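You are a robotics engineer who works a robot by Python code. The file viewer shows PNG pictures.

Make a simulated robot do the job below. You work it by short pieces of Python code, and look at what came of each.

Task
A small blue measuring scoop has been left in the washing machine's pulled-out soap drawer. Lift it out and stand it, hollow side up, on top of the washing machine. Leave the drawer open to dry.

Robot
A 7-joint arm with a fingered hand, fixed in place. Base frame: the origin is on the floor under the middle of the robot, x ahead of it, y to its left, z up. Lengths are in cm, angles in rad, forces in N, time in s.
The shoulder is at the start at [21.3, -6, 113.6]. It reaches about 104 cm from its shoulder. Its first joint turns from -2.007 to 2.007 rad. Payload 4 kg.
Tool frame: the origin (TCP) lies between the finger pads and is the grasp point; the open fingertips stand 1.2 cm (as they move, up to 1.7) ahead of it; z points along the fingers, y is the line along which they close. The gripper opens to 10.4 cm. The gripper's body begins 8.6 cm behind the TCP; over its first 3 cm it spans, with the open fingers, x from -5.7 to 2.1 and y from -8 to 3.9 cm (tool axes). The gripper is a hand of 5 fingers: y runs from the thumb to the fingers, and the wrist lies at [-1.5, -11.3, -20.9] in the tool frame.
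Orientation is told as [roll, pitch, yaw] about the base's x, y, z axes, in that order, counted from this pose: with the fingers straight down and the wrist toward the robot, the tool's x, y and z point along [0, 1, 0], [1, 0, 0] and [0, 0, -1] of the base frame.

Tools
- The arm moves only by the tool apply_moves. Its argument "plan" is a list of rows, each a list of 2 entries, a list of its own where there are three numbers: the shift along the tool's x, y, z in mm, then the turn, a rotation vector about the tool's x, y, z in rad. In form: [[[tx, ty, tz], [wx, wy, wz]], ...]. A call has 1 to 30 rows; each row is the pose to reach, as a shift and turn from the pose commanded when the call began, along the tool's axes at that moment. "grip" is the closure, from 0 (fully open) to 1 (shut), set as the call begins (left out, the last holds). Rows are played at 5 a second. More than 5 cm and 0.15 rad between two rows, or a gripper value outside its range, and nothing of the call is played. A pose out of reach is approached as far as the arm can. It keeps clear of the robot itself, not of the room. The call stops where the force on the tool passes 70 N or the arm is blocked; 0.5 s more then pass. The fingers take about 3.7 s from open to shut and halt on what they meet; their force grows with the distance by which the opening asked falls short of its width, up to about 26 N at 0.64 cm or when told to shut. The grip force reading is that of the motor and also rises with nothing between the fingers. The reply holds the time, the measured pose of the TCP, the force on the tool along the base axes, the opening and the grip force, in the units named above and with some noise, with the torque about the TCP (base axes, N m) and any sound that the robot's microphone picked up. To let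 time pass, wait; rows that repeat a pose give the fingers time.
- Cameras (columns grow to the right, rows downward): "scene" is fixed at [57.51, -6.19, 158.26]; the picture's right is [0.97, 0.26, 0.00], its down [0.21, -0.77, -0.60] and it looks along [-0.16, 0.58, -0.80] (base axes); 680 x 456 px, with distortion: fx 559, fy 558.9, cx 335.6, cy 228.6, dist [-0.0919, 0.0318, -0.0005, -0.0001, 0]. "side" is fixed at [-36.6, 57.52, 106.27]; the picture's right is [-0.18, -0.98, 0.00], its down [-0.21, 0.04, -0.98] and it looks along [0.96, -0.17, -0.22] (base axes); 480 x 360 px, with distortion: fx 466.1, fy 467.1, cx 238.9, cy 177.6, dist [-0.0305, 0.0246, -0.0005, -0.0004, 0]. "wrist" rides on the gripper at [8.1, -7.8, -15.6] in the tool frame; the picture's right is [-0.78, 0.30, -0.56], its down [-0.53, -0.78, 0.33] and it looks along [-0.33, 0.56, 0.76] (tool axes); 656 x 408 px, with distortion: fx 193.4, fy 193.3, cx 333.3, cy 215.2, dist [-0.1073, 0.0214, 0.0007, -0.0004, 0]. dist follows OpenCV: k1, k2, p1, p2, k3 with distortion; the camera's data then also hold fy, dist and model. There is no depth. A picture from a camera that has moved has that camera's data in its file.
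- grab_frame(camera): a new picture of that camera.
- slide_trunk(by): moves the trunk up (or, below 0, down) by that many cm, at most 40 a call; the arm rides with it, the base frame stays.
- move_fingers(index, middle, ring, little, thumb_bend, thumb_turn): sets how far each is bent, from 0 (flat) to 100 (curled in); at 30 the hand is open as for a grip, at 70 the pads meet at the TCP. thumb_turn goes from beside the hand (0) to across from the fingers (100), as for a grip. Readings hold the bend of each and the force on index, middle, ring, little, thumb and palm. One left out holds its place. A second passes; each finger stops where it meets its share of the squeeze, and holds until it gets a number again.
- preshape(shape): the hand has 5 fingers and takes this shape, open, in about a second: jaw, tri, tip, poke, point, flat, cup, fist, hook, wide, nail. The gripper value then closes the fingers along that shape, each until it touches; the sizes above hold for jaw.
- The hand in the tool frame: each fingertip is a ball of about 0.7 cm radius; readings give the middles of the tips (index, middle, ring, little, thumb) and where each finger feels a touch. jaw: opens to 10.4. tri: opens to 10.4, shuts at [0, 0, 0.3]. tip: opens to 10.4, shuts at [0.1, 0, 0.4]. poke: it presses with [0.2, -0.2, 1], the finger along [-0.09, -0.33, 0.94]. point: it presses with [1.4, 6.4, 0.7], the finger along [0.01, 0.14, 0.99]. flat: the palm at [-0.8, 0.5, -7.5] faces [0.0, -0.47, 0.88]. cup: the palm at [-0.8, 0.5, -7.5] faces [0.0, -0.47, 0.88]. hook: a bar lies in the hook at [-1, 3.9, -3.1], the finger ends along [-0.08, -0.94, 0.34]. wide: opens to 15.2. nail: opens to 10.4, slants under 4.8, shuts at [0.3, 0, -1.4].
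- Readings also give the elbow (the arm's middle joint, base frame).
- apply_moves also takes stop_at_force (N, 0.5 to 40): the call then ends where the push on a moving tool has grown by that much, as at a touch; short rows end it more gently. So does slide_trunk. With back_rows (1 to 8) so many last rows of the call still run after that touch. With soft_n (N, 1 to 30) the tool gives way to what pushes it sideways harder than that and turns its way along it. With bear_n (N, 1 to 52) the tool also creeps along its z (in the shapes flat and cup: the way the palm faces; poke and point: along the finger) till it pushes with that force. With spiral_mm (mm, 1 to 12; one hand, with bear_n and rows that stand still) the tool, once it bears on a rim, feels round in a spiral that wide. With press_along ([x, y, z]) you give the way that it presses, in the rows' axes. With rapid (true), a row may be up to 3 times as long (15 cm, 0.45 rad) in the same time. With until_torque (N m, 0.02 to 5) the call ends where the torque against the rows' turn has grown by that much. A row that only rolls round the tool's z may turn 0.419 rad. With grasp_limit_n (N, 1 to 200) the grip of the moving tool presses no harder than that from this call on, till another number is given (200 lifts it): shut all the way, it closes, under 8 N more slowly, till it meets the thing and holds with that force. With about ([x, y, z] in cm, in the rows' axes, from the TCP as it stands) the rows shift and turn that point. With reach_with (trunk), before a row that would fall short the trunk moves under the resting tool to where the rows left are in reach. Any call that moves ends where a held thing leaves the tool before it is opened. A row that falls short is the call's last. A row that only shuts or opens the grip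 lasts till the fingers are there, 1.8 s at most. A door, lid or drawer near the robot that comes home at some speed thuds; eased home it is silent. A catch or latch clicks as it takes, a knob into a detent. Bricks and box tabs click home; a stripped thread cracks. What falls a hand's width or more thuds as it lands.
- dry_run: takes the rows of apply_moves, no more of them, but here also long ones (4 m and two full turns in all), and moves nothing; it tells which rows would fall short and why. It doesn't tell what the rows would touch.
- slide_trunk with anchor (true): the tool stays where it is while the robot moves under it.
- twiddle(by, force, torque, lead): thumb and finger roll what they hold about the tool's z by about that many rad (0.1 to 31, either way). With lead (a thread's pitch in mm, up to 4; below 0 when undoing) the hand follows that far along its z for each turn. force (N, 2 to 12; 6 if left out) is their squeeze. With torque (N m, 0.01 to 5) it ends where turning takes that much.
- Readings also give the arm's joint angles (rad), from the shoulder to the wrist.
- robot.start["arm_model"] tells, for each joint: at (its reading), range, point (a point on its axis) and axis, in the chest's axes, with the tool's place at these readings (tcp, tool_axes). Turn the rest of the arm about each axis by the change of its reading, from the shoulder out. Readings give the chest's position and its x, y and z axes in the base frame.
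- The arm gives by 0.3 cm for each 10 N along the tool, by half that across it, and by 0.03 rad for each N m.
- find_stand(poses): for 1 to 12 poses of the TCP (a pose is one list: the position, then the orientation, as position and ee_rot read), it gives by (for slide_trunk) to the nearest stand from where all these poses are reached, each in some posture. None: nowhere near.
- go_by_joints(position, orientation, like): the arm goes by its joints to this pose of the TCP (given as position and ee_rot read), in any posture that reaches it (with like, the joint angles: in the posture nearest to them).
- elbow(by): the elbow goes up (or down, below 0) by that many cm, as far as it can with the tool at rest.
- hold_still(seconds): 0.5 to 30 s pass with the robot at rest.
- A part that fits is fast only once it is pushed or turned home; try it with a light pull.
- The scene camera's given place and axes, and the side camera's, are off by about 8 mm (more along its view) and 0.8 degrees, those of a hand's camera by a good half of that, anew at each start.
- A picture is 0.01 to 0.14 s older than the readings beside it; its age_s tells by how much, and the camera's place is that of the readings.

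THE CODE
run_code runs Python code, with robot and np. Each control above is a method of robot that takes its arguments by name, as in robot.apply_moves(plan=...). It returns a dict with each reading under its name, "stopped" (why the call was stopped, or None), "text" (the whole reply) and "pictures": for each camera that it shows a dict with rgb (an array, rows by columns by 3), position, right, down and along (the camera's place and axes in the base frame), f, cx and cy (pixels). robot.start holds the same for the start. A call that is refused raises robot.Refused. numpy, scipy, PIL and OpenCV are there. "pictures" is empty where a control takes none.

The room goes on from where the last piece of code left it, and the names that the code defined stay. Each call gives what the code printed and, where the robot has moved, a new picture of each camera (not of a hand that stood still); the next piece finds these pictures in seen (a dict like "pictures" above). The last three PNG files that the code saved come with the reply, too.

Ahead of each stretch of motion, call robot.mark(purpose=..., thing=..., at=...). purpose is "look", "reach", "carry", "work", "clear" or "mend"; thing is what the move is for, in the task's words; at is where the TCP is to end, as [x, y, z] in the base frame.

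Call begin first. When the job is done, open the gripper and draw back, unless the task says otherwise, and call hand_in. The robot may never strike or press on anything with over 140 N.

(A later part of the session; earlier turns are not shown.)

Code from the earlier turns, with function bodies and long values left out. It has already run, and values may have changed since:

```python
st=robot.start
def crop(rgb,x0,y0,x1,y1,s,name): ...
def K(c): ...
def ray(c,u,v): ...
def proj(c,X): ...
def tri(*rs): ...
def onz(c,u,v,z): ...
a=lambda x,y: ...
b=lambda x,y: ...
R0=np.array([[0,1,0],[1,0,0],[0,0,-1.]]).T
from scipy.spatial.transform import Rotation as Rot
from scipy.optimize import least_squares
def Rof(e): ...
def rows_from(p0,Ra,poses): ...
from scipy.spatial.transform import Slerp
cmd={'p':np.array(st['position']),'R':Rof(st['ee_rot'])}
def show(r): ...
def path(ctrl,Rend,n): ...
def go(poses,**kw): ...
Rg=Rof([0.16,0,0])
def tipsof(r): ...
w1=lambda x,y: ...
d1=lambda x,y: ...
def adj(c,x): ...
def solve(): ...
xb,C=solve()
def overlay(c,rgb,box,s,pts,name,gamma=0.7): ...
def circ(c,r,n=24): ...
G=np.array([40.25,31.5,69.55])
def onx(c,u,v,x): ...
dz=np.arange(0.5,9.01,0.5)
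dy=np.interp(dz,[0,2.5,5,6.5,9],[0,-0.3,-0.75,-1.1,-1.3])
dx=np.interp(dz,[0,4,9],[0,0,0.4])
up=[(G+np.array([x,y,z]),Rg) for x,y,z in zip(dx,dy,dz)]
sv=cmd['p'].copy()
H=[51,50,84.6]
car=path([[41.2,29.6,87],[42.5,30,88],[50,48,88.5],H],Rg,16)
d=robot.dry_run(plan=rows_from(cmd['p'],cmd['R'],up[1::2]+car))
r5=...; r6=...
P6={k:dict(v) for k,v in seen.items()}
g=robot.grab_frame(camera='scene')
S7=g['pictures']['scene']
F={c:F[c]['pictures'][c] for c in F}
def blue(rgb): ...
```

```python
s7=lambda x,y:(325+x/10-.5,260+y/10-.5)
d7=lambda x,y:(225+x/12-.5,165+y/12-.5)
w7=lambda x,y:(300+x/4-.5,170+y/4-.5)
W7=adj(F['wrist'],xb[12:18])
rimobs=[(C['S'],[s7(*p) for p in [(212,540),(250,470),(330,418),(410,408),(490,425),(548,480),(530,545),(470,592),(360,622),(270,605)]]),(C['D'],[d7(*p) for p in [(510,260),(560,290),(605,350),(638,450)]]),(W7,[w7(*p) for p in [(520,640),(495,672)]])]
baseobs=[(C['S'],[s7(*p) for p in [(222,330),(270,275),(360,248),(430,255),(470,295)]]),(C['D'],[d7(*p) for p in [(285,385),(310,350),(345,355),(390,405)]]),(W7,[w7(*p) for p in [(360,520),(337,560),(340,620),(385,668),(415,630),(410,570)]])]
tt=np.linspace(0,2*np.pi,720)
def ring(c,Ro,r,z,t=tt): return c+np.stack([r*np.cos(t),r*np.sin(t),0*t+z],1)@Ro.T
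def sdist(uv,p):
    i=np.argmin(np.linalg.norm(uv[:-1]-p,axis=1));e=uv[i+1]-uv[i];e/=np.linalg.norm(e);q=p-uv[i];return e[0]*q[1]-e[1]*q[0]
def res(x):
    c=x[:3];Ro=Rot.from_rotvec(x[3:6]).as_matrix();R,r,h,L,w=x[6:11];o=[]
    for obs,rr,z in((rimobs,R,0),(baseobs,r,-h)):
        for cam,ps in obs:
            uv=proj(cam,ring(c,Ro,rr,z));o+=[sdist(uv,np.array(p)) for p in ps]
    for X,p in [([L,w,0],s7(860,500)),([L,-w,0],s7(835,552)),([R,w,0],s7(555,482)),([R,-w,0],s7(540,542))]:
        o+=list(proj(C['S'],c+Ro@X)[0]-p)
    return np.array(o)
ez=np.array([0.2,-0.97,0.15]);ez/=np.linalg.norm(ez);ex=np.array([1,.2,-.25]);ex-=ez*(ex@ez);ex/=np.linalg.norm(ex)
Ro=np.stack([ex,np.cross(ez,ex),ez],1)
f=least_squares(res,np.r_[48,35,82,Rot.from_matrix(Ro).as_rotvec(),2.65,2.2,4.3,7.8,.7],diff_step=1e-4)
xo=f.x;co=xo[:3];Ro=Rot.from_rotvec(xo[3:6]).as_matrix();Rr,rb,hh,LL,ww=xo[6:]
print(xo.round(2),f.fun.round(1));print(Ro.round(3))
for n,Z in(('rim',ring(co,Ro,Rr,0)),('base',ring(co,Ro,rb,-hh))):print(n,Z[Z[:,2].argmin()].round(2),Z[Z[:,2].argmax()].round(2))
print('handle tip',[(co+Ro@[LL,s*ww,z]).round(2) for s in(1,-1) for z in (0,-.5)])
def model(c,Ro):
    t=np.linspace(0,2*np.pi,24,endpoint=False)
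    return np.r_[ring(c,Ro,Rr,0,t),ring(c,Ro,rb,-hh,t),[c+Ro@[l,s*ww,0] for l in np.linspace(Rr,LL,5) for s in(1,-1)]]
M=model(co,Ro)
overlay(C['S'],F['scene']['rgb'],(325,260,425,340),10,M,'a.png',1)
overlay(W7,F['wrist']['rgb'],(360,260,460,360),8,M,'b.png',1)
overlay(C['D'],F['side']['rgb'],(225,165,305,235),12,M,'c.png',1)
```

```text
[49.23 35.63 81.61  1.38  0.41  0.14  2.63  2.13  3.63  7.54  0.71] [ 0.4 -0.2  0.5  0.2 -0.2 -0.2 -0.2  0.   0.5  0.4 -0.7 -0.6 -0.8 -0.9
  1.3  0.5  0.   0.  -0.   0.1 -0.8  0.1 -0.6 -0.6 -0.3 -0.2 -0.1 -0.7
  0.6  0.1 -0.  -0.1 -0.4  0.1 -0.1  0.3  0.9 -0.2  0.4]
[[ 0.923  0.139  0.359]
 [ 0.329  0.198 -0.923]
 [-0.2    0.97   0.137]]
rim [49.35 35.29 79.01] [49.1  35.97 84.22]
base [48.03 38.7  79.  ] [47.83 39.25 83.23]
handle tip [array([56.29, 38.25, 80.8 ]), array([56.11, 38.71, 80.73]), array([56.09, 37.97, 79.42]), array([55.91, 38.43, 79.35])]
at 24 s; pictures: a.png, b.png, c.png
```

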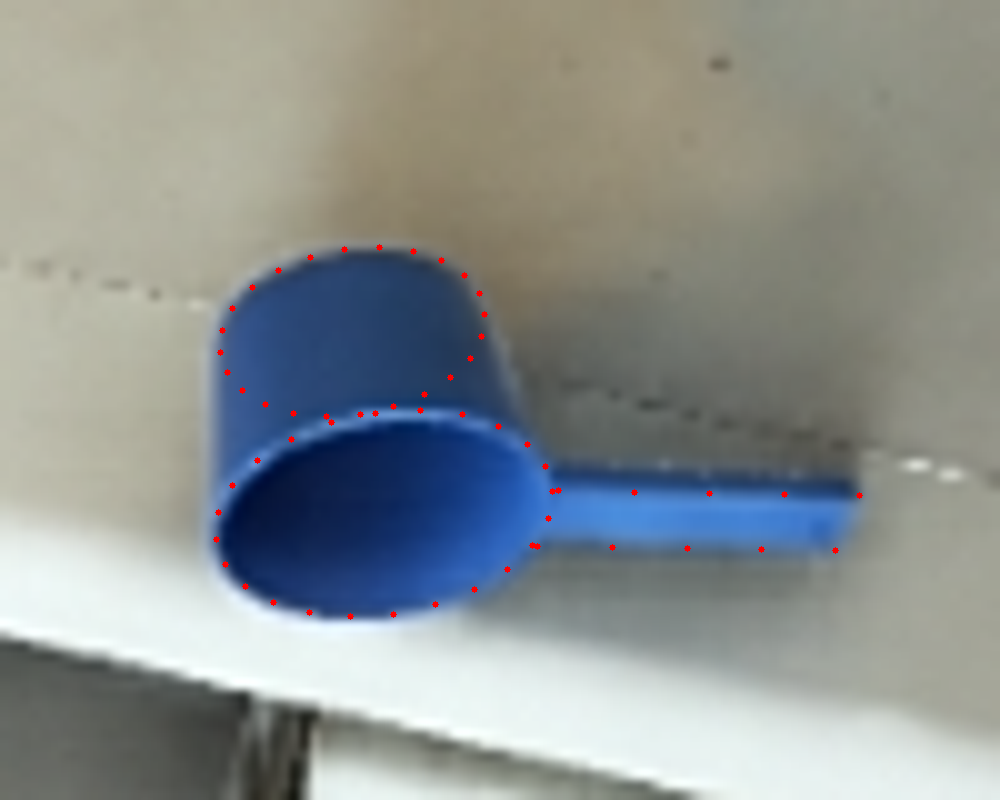

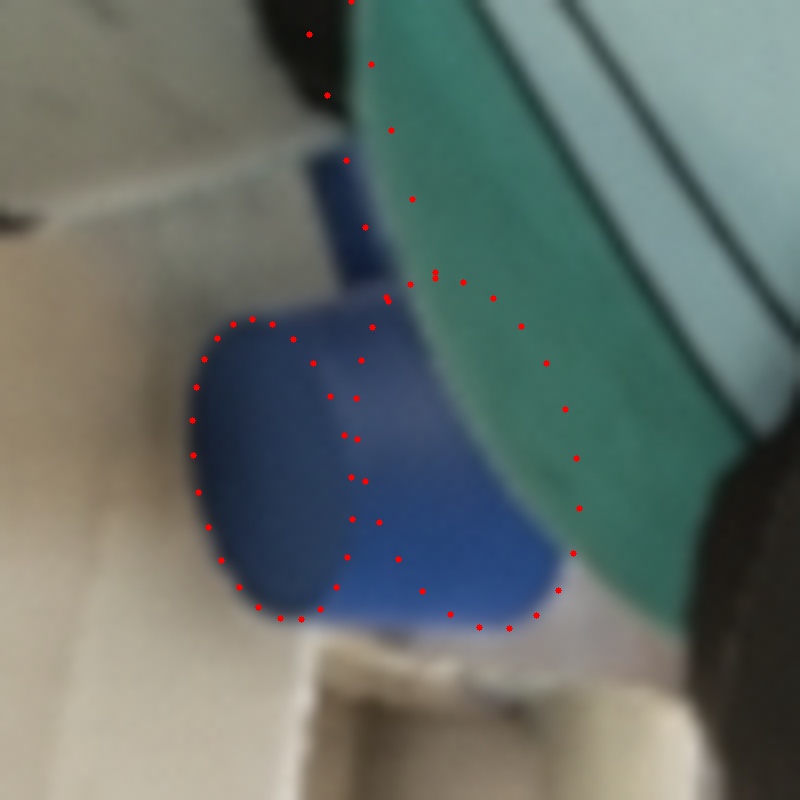

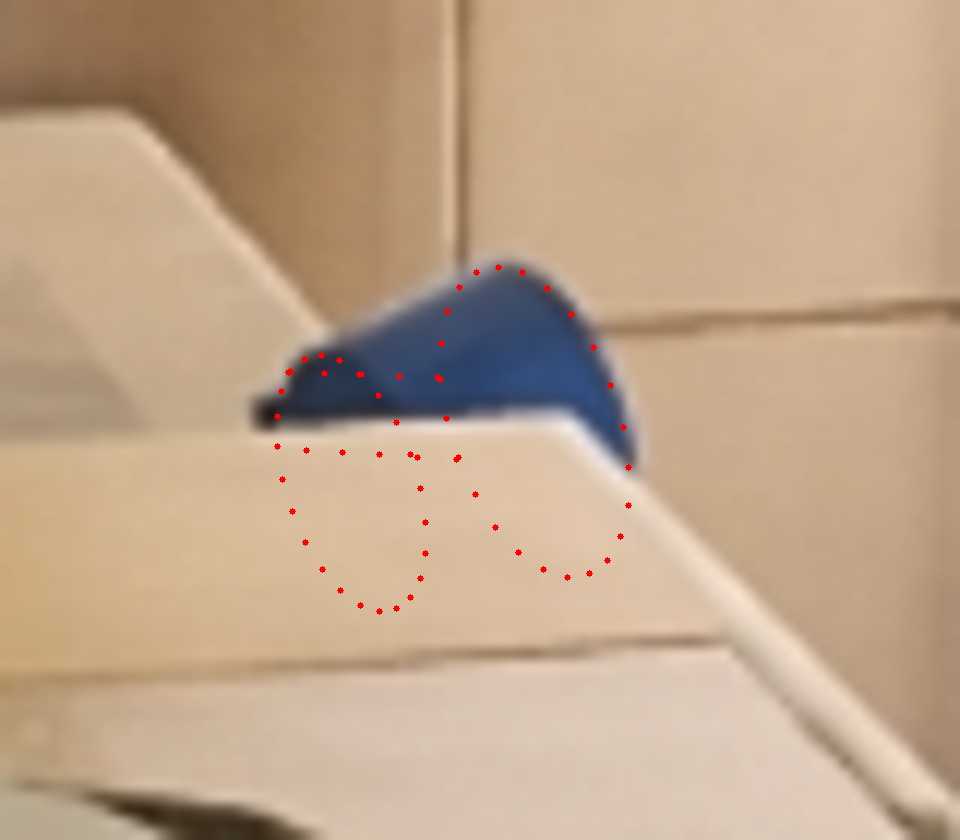

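```python
R6=Rof(r6['ee_rot']);p6=np.array(r6['position'])
def ontoolx(c,u,v,x,R=R6,p=p6):
    o,d=ray(c,u,v);o=R.T@(o-p);d=R.T@d;return (o+d*(x-o[0])/d[0]).round(2)
print('idx tip',ontoolx(W7,*w7(112,272),0.96),'DIP',ontoolx(W7,*w7(127,215),1.82),'PIP',ontoolx(W7,*w7(188,153),1.98),'thumb IP',ontoolx(W7,*w7(118,376),0.94))
crop(F['scene']['rgb'],350,175,440,265,10,'a.png')
ez=Ro[:,2];u=np.cross([0,0,1],ez);u/=np.linalg.norm(u);v=np.cross(ez,u);print(u,v)
tap=np.arctan2(Rr-rb,hh)
def eeof(R):return Rot.from_matrix(R@R0.T).as_euler('xyz')
def grasp(psi,depth=1.05):
    rho=u*np.cos(psi)+v*np.sin(psi)
    z=-(ez*np.cos(tap)+rho*np.sin(tap));y=-(rho*np.cos(tap)-ez*np.sin(tap));R=np.stack([np.cross(y,z),y,z],1)
    return co+rho*Rr+z*depth+y*0.28,R
for psi in (90,105,120,135):
    p,R=grasp(np.radians(psi))
    print(psi,p.round(2),eeof(R).round(2),'turn',Rot.from_matrix(R6.T@R).magnitude().round(2),'wrist',(p+R@[-1.5,-11.3,-20.9]).round(1),'knuckles',[(p+R@q).round(1) for q in([-.9,5.2,-3.3],[-3,2.5,-3],[-5,2.5,-4.5])])
    print(robot.dry_run(plan=rows_from(cmd['p'],cmd['R'],[([50,35,94],Slerp([0,1],Rot.from_matrix([R6,R]))(0.6).as_matrix()),(p-6*R[:,2],R),(p,R)]))['text'])
```

```text
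idx tip [0.96 1.01 0.44] DIP [ 1.82  1.69 -1.12] PIP [ 1.98  2.45 -3.44] thumb IP [ 0.94 -2.25 -1.7 ]
[ 0.93208874  0.36223    -0.        ] [-0.0495143   0.12740999  0.99061346]
Traceback (most recent call last):
  File "code17", line 16, in <module>
    print(psi,p.round(2),eeof(R).round(2),'turn',Rot.from_matrix(R6.T@R).magnitude().round(2),'wrist',(p+R@[-1.5,-11.3,-20.9]).round(1),'knuckles',[(p+R@q).round(1) for q in([-.9,5.2,-3.3],[-3,2.5,-3],[-5,2.5,-4.5])])
                                                 ^^^^^^^^^^^^^^^^^^^^^^^^^^^^^^^^^^^^^^^^^
AttributeError: 'float' object has no attribute 'round'
at 24 s; pictures: a.png
```

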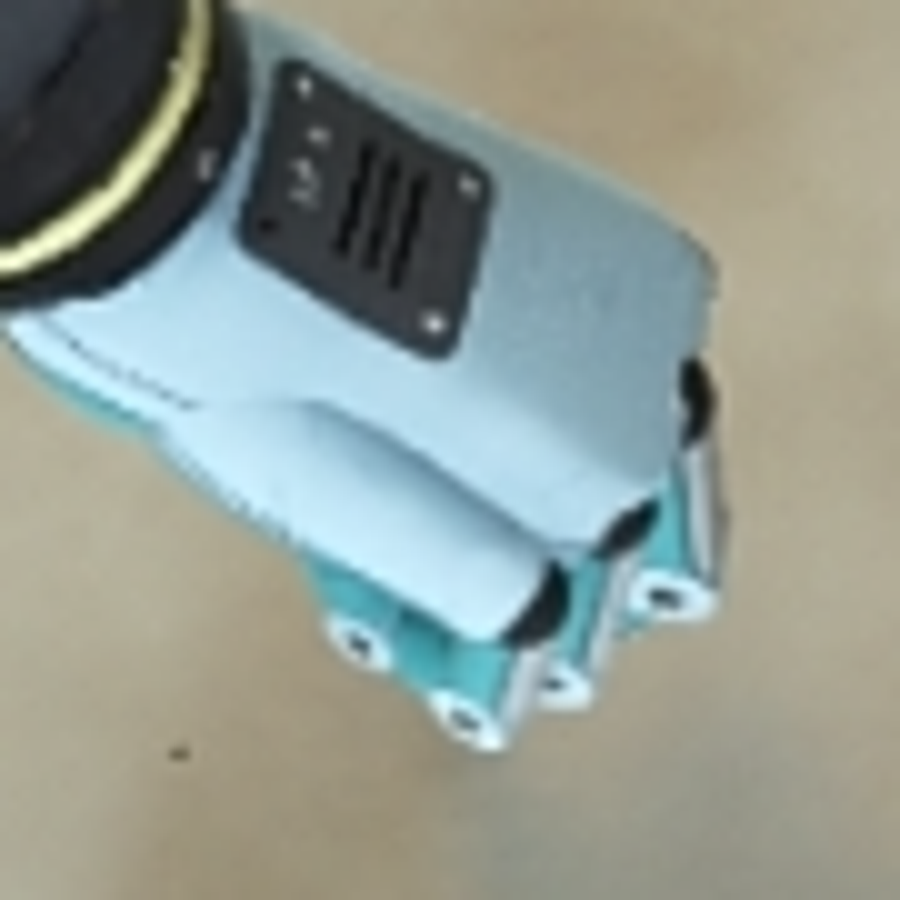

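```python
am=st['arm_model'];chest=np.array(r6['chest position'])
q0=np.array(am['at']);lo,hi=np.array(am['range']).T
def fk(q):
    R=np.eye(3);t=np.zeros(3);pts=[]
    for i in range(7):
        p=np.array(am['point'][i]);ax=np.array(am['axis'][i]);pts.append(R@p+t+chest)
        Ri=Rot.from_rotvec(ax/np.linalg.norm(ax)*(q[i]-q0[i])).as_matrix()
        t=t+R@(p-Ri@p);R=R@Ri
    return R@np.array(am['tcp'])+t+chest,R@np.array(am['tool_axes']).T,np.array(pts)
def ik(p,R,qi):
    def r(q):
        a_,B,_=fk(q);return np.r_[a_-p,30*Rot.from_matrix(R.T@B).as_rotvec(),0.1*(q-qi)]
    f=least_squares(r,np.clip(qi,lo+1e-3,hi-1e-3),bounds=(lo,hi));return f.x,np.linalg.norm(f.fun[:6])
print(fk(np.array(r6['joint angles']))[0])
print('middle PIP',ontoolx(C['S'],350+66.3-.5,175+59.6-.5,-1.9))
for psi in (90,110,130):
    p,R=grasp(np.radians(psi))
    print(psi,p.round(2),eeof(R).round(2),'turn',round(Rot.from_matrix(R6.T@R).magnitude(),2),'wrist',(p+R@[-1.5,-11.3,-20.9]).round(1),'knuckles',[(p+R@q).round(1) for q in([-.9,5.2,-3.3],[-3,2.5,-3],[-5,2.5,-4.5])])
    pre=p-4.5*R[:,2]
    ps=path([[51,48,96],p-12*R[:,2]+[0,0,11],p-8*R[:,2],pre],R,24)
    q=np.array(r6['joint angles'])
    for k,(pp,RR) in enumerate(ps):
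        q,e=ik(pp,RR,q)
        if k%4==3:print('  ',pp.round(1),q.round(2),round(e,2),fk(q)[2][3].round(0))
    print(robot.dry_run(plan=rows_from(cmd['p'],cmd['R'],ps+[(p,R)]))['text'])
```

```text
[50.93886137 49.93722307 84.80790493]
middle PIP [-1.9   3.86 -3.49]
90 [48.77 36.84 83.67] [-0.   1.3 -1.2] turn 1.64 wrist [ 53.6  20.4 100.2] knuckles [array([49.6, 32.2, 79.5]), array([47.3, 32.4, 82.1]), array([45.9, 30.4, 82.5])]
   [50.9 49.4 86.7] [-0.83  0.89  0.49  1.86  1.53 -0.8  -0.5 ] 0.0 [ 44.  21. 138.]
   [51.2 45.8 90.9] [-0.64  0.77  0.59  1.96  1.72 -0.63 -0.51] 0.0 [ 46.  15. 142.]
   [51.7 39.  93.3] [-0.32  0.7   0.72  2.12  1.95 -0.4  -0.56] 0.0 [ 49.   6. 144.]
   [51.8 32.2 91.4] [ 0.01  0.79  0.82  2.25  2.08 -0.21 -0.62] 0.0 [ 54.  -3. 141.]
   [51.  31.3 86.3] [ 0.07  0.98  0.75  2.26  2.1  -0.03 -0.59] 0.0 [ 58.  -6. 135.]
   [50.3 32.8 84.9] [ 0.06  1.06  0.74  2.24  2.13  0.02 -0.56] 0.0 [ 60.  -6. 132.]
every row is in reach
fingertips at the last pose, as now bent (base frame): [[49.6, 37.2, 82.8], [48.0, 36.6, 82.9], [48.4, 31.0, 85.9], [47.6, 30.0, 86.2], [48.7, 37.3, 84.7]]
110 [48.07 36.55 83.53] [ 0.91  1.13 -0.29] turn 1.45 wrist [48.5 18.2 98.7] knuckles [array([50.4, 32.6, 79.4]), array([47.4, 32.3, 81. ]), array([46.2, 30.2, 80.8])]
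   [50.9 49.4 86.7] [-0.84  0.88  0.48  1.88  1.48 -0.79 -0.46] 0.0 [ 43.  21. 138.]
   [51.  45.6 90.9] [-0.67  0.75  0.54  2.02  1.51 -0.6  -0.33] 0.0 [ 45.  15. 142.]
   [51.1 38.7 93.2] [-0.37  0.66  0.65  2.23  1.28 -0.34  0.03] 0.0 [ 47.   6. 145.]
   [50.9 31.8 91.3] [ 0.13  0.9   0.96  2.39  0.85 -0.39  0.37] 0.0 [ 56.  -7. 138.]
   [50.  30.9 86.2] [ 0.3   1.25  1.    2.4   0.62 -0.49  0.48] 0.0 [ 62. -15. 125.]
   [49.4 32.4 84.7] [ 0.31  1.38  1.02  2.38  0.57 -0.52  0.51] 0.0 [ 62. -16. 119.]
every row is in reach
fingertips at the last pose, as now bent (base frame): [[49.1, 37.0, 83.1], [47.6, 36.3, 82.5], [47.4, 30.5, 84.8], [46.7, 29.4, 84.7], [47.6, 36.8, 84.5]]
130 [47.47 36.26 83.15] [1.21 0.82 0.01] turn 1.31 wrist [44.4 16.1 95.5] knuckles [array([51.3, 32.9, 79.6]), array([47.9, 32.4, 80.1]), array([47. , 30.3, 79.2])]
   [50.9 49.4 86.7] [-0.84  0.88  0.47  1.89  1.43 -0.79 -0.42] 0.0 [ 43.  21. 138.]
   [50.9 45.5 90.8] [-0.67  0.75  0.54  2.08  1.28 -0.62 -0.16] 0.0 [ 45.  15. 142.]
   [50.7 38.4 92.9] [-0.27  0.73  0.78  2.32  0.83 -0.56  0.31] 0.0 [ 50.   5. 143.]
   [50.1 31.5 90.8] [ 0.15  1.    0.96  2.5   0.39 -0.68  0.56] 0.0 [ 58.  -8. 135.]
   [49.2 30.5 85.7] [ 0.3   1.34  0.92  2.5   0.1  -0.77  0.61] 0.0 [ 62. -15. 121.]
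   [48.7 32.1 84.2] [ 0.31  1.47  0.92  2.46  0.03 -0.78  0.63] 0.0 [ 63. -16. 116.]
every row is in reach
fingertips at the last pose, as now bent (base frame): [[48.6, 36.8, 83.1], [47.3, 36.2, 82.0], [46.9, 30.1, 83.4], [46.2, 29.0, 83.0], [46.7, 36.4, 83.9]]
at 24 s; pictures: scene, wrist, side
```

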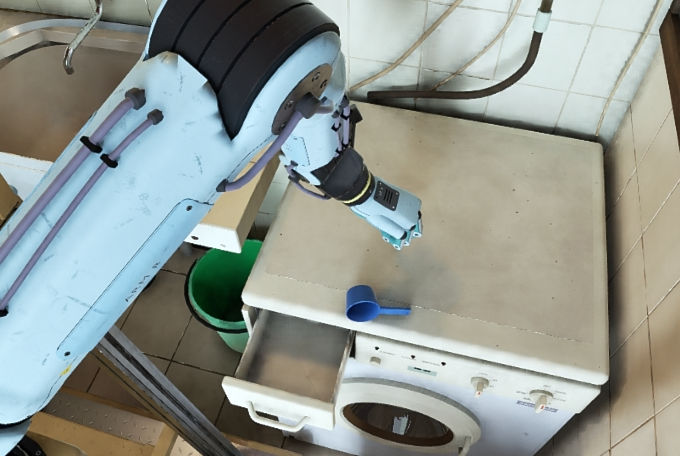

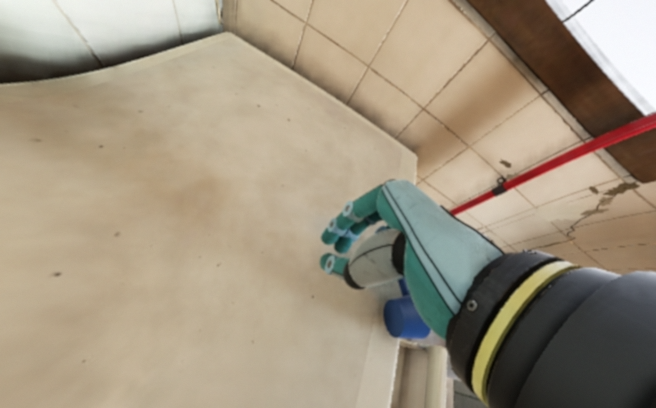

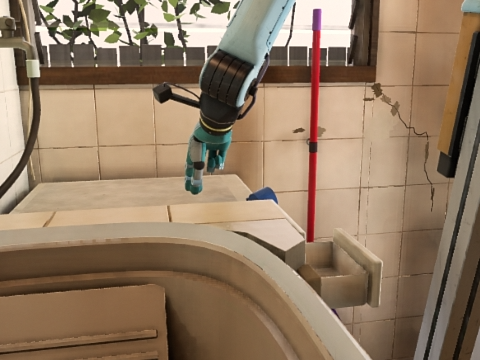

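```python
psi=np.radians(117)
Gp,GR=grasp(psi,1.1)
pre=Gp-3.8*GR[:,2]
ps=path([[51,48,96],Gp-12*GR[:,2]+[0,0,10],Gp-7*GR[:,2],pre],GR,24)
handpts=np.array([[.95,1.7,.4],[-.9,1.7,.4],[0,-1.9,.35],[1,2.1,-1.1],[-.9,2.7,-1],[1,2.9,-3.4],[-.9,4.3,-3.4],[-3,2,-3],[-4.5,2,-4.5],[-2.6,-.5,-3.5],[0,3.5,-8],[-4,3,-9]])
M=model(co,Ro)
cl=[np.linalg.norm((p+handpts@R.T)[:,None]-M[None],axis=2).min()-0.9 for p,R in ps];print(np.round(cl,1))
print(np.round([(p+handpts@R.T)[:,2].min()-.9 for p,R in ps],1))
d=robot.dry_run(plan=rows_from(cmd['p'],cmd['R'],ps+[(Gp,GR)]));print(d['text'])
if 'every row is in reach' in d['text'] and min(cl)>1.2:
    robot.mark(purpose='mend',thing='blue measuring scoop',at=Gp.round(2).tolist())
    r7=go(ps,grip=0.8)
```

```text
[7.7 7.8 8.  8.3 8.6 8.7 8.5 8.2 8.  7.9 7.3 6.8 6.3 6.1 5.9 5.7 5.4 4.9
 4.2 3.5 2.9 2.4 2.1 1.9]
[83.3 83.7 84.3 85.1 86.  86.9 87.8 88.7 89.3 89.9 90.2 90.3 90.2 89.8
 89.1 88.  86.6 84.9 83.4 82.1 81.2 80.6 80.3 80.3]
every row is in reach
fingertips at the last pose, as now bent (base frame): [[49.0, 37.0, 83.1], [47.4, 36.3, 82.4], [47.2, 30.4, 84.3], [46.4, 29.3, 84.1], [47.3, 36.7, 84.3]]
{'stopped': None, 't': 29.7, 'position': [49.05, 32.66, 84.5], 'ee_rot': [1.058, 1.029, -0.143], 'force': [-0.1, -0.4, -0.2], 'torque': [0.0, -0.02, 0.01], 'width': 1.93, 'gripper_force': 0.0, 'shape': 'tri', 'bend': [62.0, 62.0, 95.0, 96.0, 62.0, 100.0], 'finger forces': [0.0, 0.0, 0.0, 0.0, 0.1, 0.0], 'fingertips': [[0.84, 1.75, 0.46], [-0.85, 1.7, 0.48], [-2.56, -0.72, -5.53], [-3.61, -0.76, -6.14], [-0.05, -1.77, 0.28]], 'joint angles': [0.288, 1.391, 0.972, 2.412, 0.318, -0.607, 0.646], 'elbow': [62.59, -14.79, 118.97], "joints allow a turn about the tool's z of": [3.665, -6.283], 'trunk travel left (down, up)': [-67.1, 23.9], 'chest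 position': [21.44, 0.09, 113.54]}
at 30 s; pictures: scene, wrist, side
```

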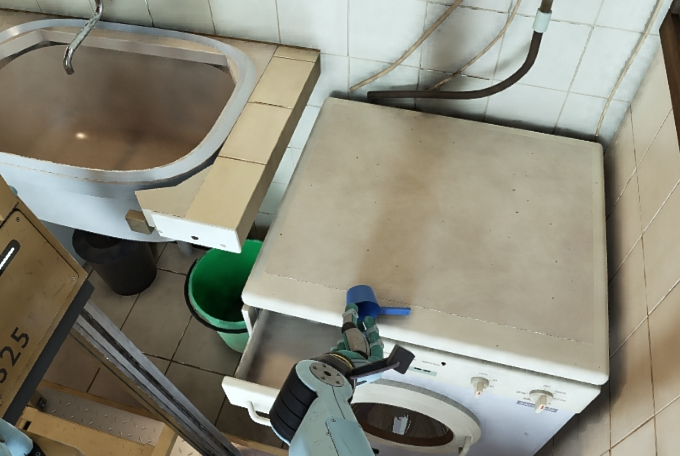

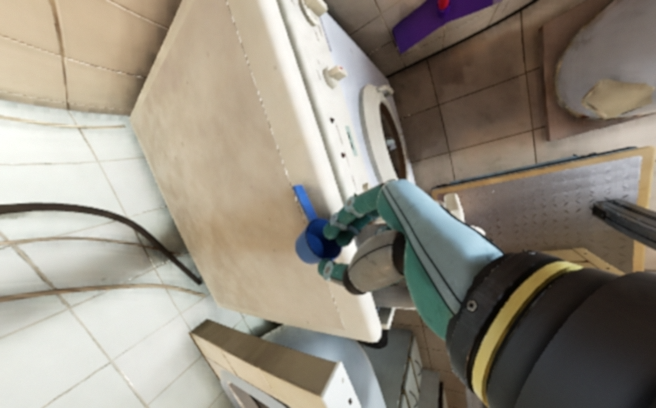

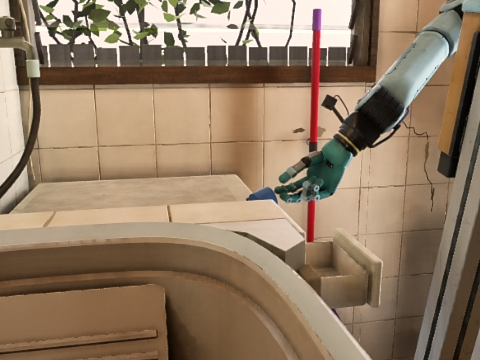

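```python
P7={k:dict(v) for k,v in seen.items()}
W8=adj(P7['wrist'],xb[12:18])
pts=np.r_[M,tipsof(r7)[[0,1,4]]]
print(pre,Rot.from_matrix(GR.T@Rof(r7['ee_rot'])).as_rotvec())
overlay(W8,P7['wrist']['rgb'],(280,175,390,295),9,pts,'a.png',0.8)
overlay(C['S'],P7['scene']['rgb'],(325,270,425,360),10,pts,'b.png',0.8)
overlay(C['D'],P7['side']['rgb'],(235,150,335,220),11,pts,'c.png',0.8)
```

```text
[48.93734209 32.9867852  84.38359602] [0.00184741 0.0014286  0.00086942]
at 30 s; pictures: a.png, b.png, c.png
```

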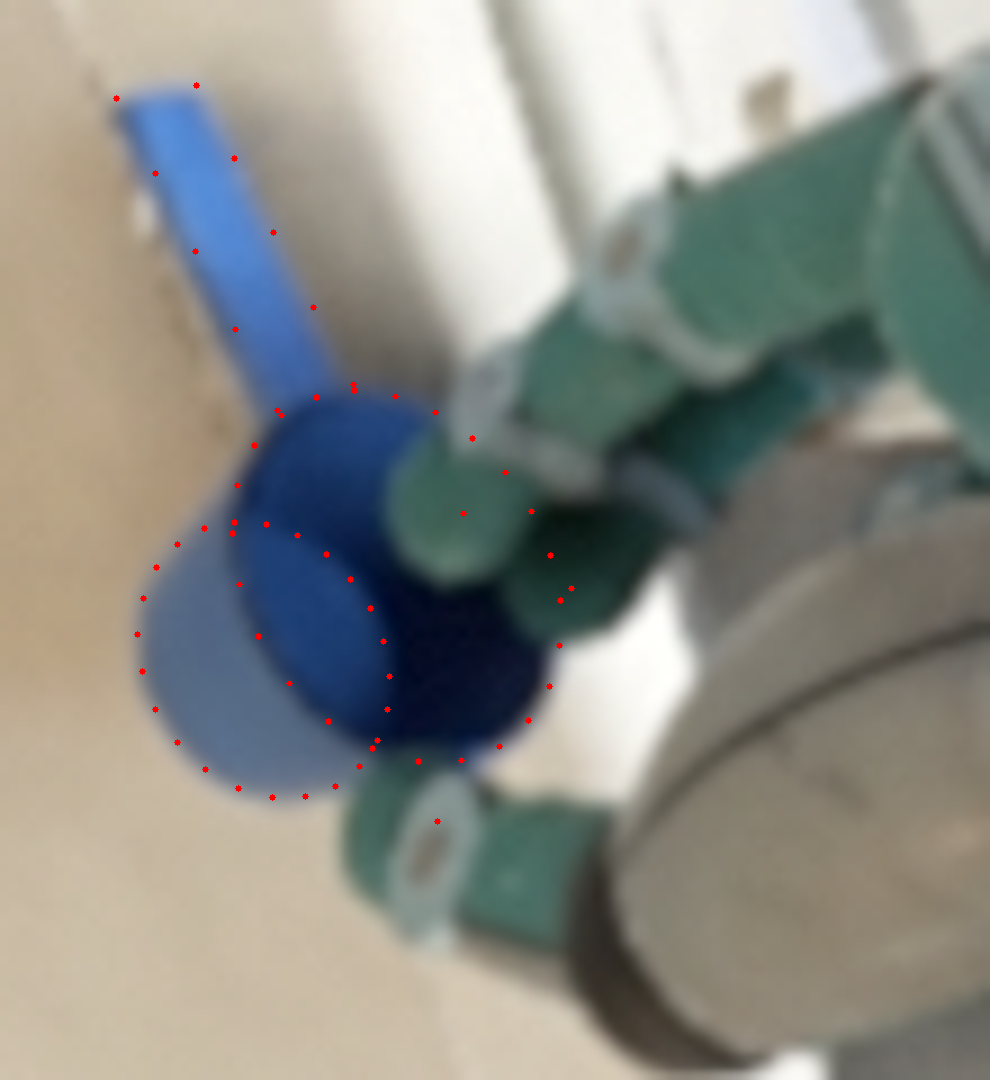

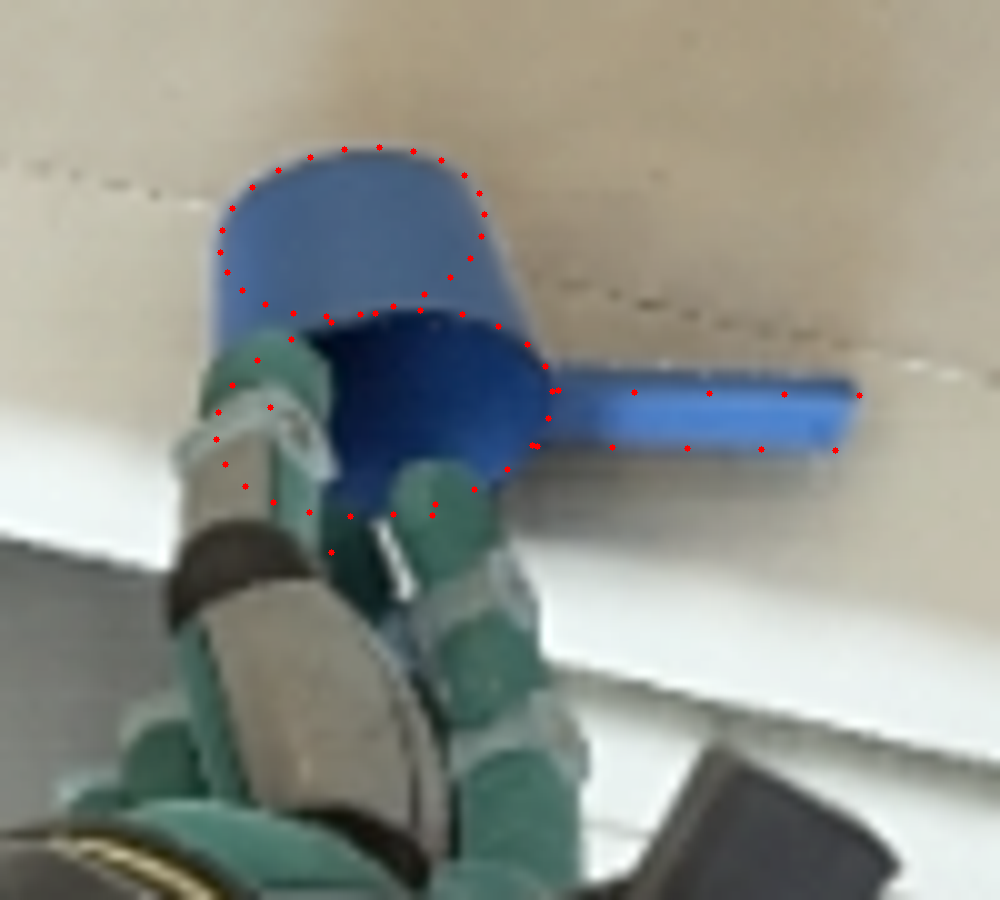

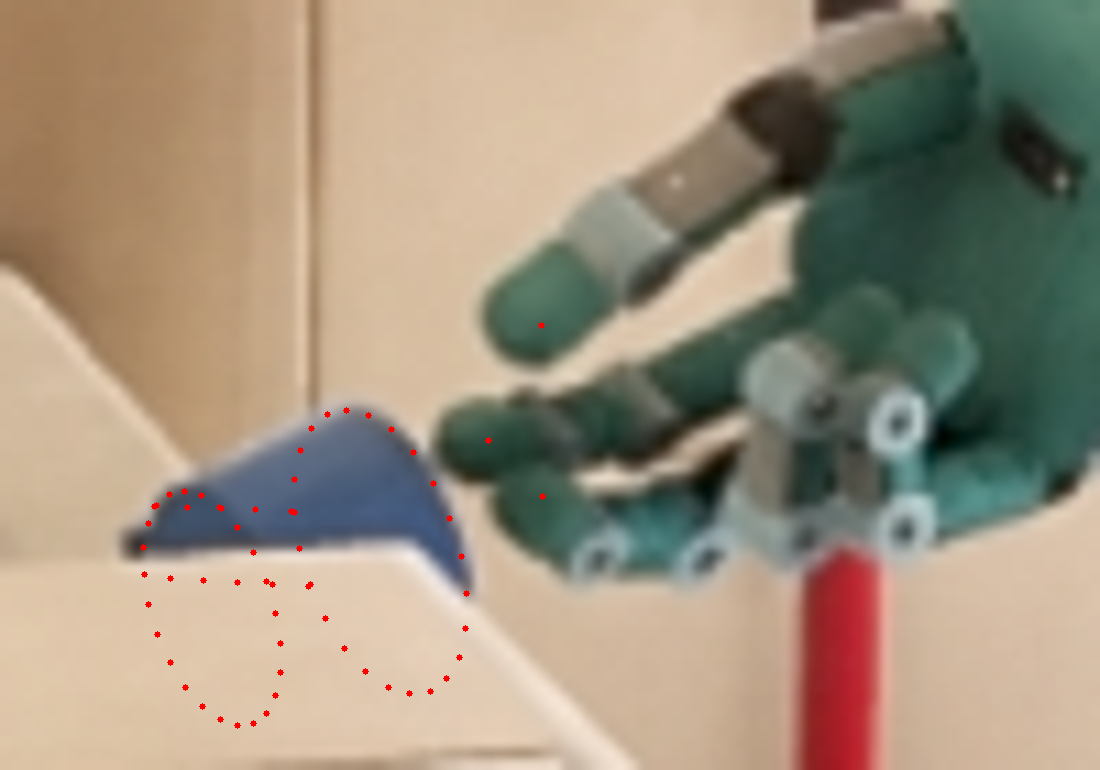

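```python
robot.mark(purpose='mend',thing='blue measuring scoop',at=Gp.round(2).tolist())
r8=go(path([Gp+0.2*GR[:,2]],GR,9),stop_at_force=4)
print('error in tool axes',(GR.T@(np.array(r8['position'])-Gp)).round(2))
```

```text
{'stopped': None, 't': 32.4, 'position': [47.86, 36.52, 83.41], 'ee_rot': [1.057, 1.027, -0.145], 'force': [-0.1, -0.7, -0.1], 'torque': [-0.02, -0.01, -0.01], 'width': 1.93, 'gripper_force': 0.0, 'shape': 'tri', 'bend': [62.0, 62.0, 95.0, 96.0, 62.0, 100.0], 'finger forces': [0.0, 0.1, 0.0, 0.0, 0.0, 0.0], 'fingertips': [[0.84, 1.75, 0.46], [-0.85, 1.7, 0.48], [-2.56, -0.72, -5.53], [-3.61, -0.76, -6.14], [-0.05, -1.77, 0.28]], 'joint angles': [0.185, 1.438, 0.986, 2.36, 0.337, -0.667, 0.668], 'elbow': [63.44, -10.48, 117.06], "joints allow a turn about the tool's z of": [3.665, -6.283], 'trunk travel left (down, up)': [-67.1, 23.9], 'chest position': [21.44, 0.1, 113.54]}
error in tool axes [0.04 0.02 0.02]
at 32 s; pictures: scene, wrist, side
```

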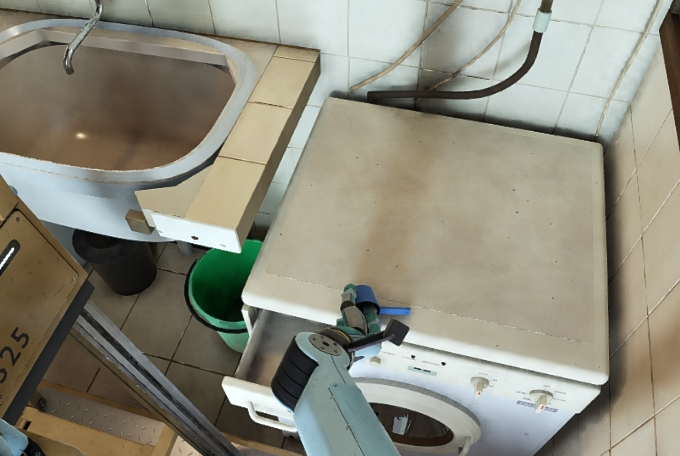

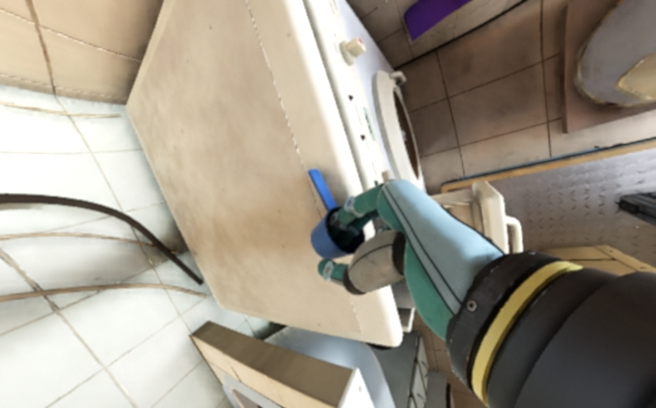

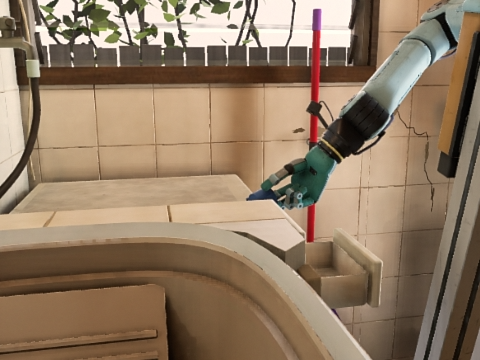

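```python
P8={k:dict(v) for k,v in seen.items()}
W9=adj(P8['wrist'],xb[12:18])
pts=np.r_[M,tipsof(r8)[[0,1,4]]]
overlay(W9,P8['wrist']['rgb'],(280,175,390,305),8,pts,'a.png',0.8)
overlay(C['S'],P8['scene']['rgb'],(325,270,425,360),10,pts,'b.png',0.8)
overlay(C['D'],P8['side']['rgb'],(235,150,335,220),11,pts,'c.png',0.8)
```

```text
at 32 s; pictures: a.png, b.png, c.png
```

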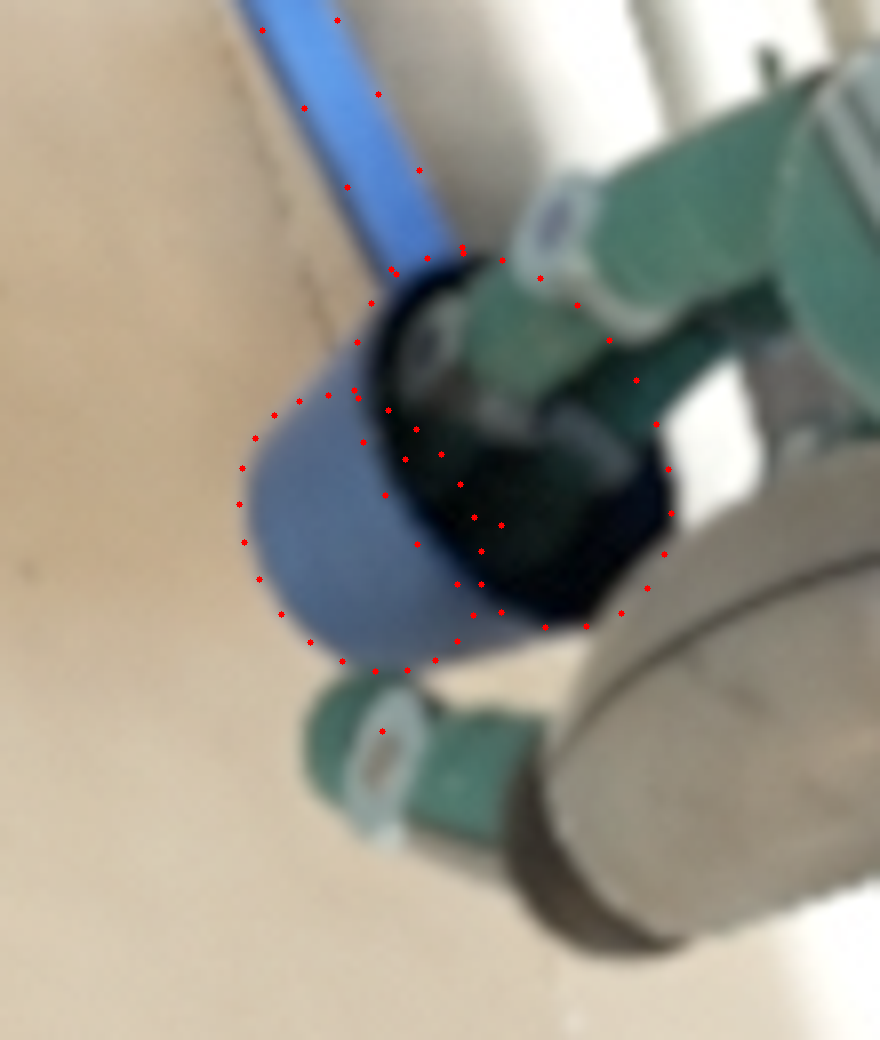

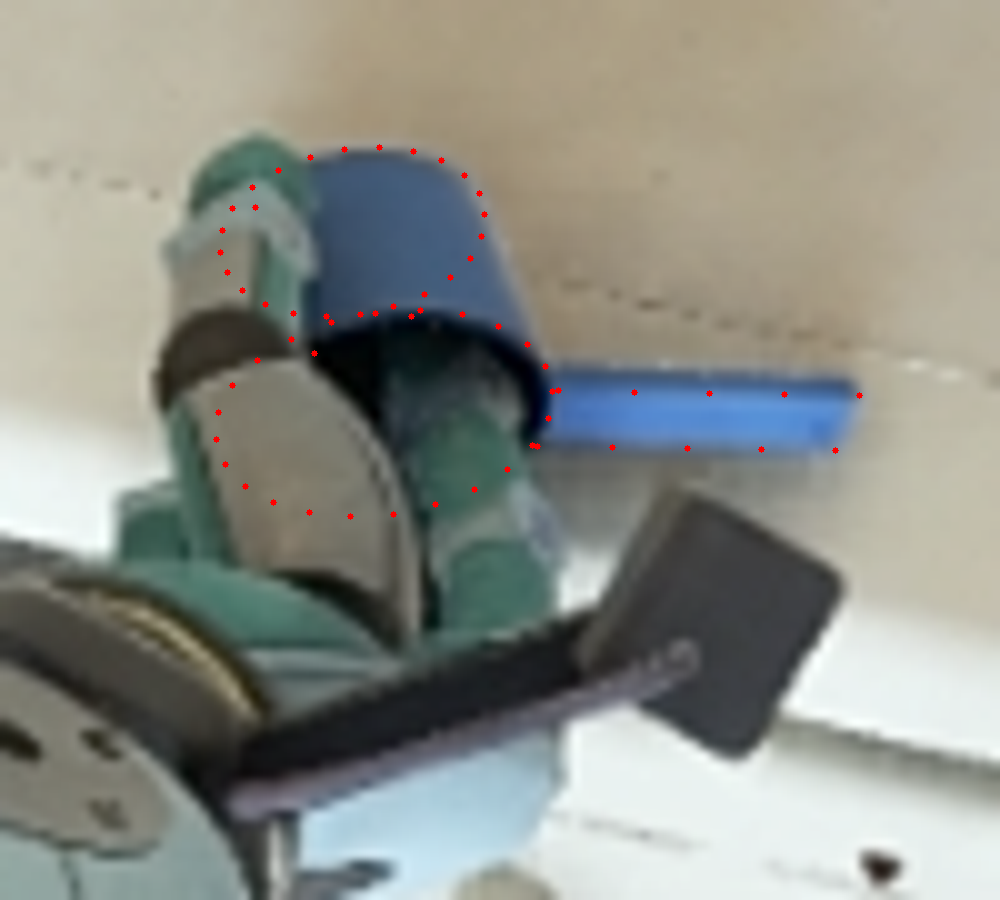

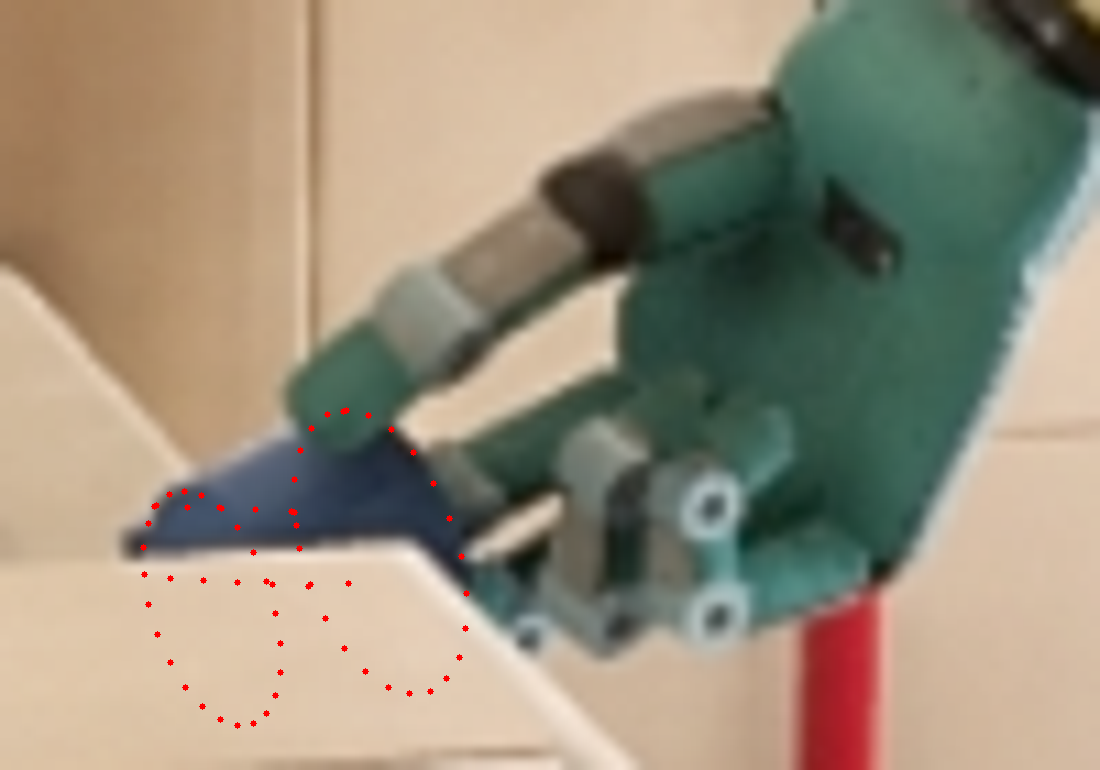

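```python
robot.mark(purpose='mend',thing='blue measuring scoop',at=Gp.round(2).tolist())
r9=go([(cmd['p'].copy(),GR)]*6,grip=1.0,grasp_limit_n=10)
P9={c:robot.grab_frame(camera=c)['pictures'][c] for c in('scene','side','wrist')}
W9=adj(P9['wrist'],xb[12:18])
pts=np.r_[M,tipsof(r9)[[0,1,4]]]
overlay(W9,P9['wrist']['rgb'],(280,155,390,295),8,pts,'a.png',0.8)
overlay(C['S'],P9['scene']['rgb'],(325,270,425,360),10,pts,'b.png',0.8)
overlay(C['D'],P9['side']['rgb'],(235,150,335,220),11,pts,'c.png',0.8)
```

```text
{'stopped': None, 't': 34.6, 'position': [47.87, 36.52, 83.42], 'ee_rot': [1.057, 1.027, -0.145], 'force': [-0.4, 0.1, 0.2], 'mean force': [-0.18, 0.07, 0.0], 'torque': [-0.01, -0.04, -0.01], 'width': 0.08, 'gripper_force': 9.7, 'shape': 'tri', 'bend': [70.0, 70.0, 100.0, 100.0, 68.0, 100.0], 'finger forces': [6.8, 5.5, 0.0, 0.0, 10.2, 0.0], 'fingertips': [[0.89, 0.37, 0.35], [-0.87, 0.8, 0.46], [-2.51, -0.57, -6.43], [-3.55, -0.72, -6.87], [0.01, -1.04, 0.29]], 'touch': [[1.19, 0.01, 0.43], [-1.39, 0.44, 0.37], None, None, [-0.12, -0.46, 0.29]], 'joint angles': [0.185, 1.438, 0.986, 2.36, 0.337, -0.667, 0.668], 'elbow': [63.36, -10.33, 117.26], "joints allow a turn about the tool's z of": [3.665, -6.283], 'trunk travel left (down, up)': [-67.1, 23.9], 'chest position': [21.44, 0.1, 113.54]}
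at 35 s; pictures: scene, wrist, side, a.png, b.png, c.png
```

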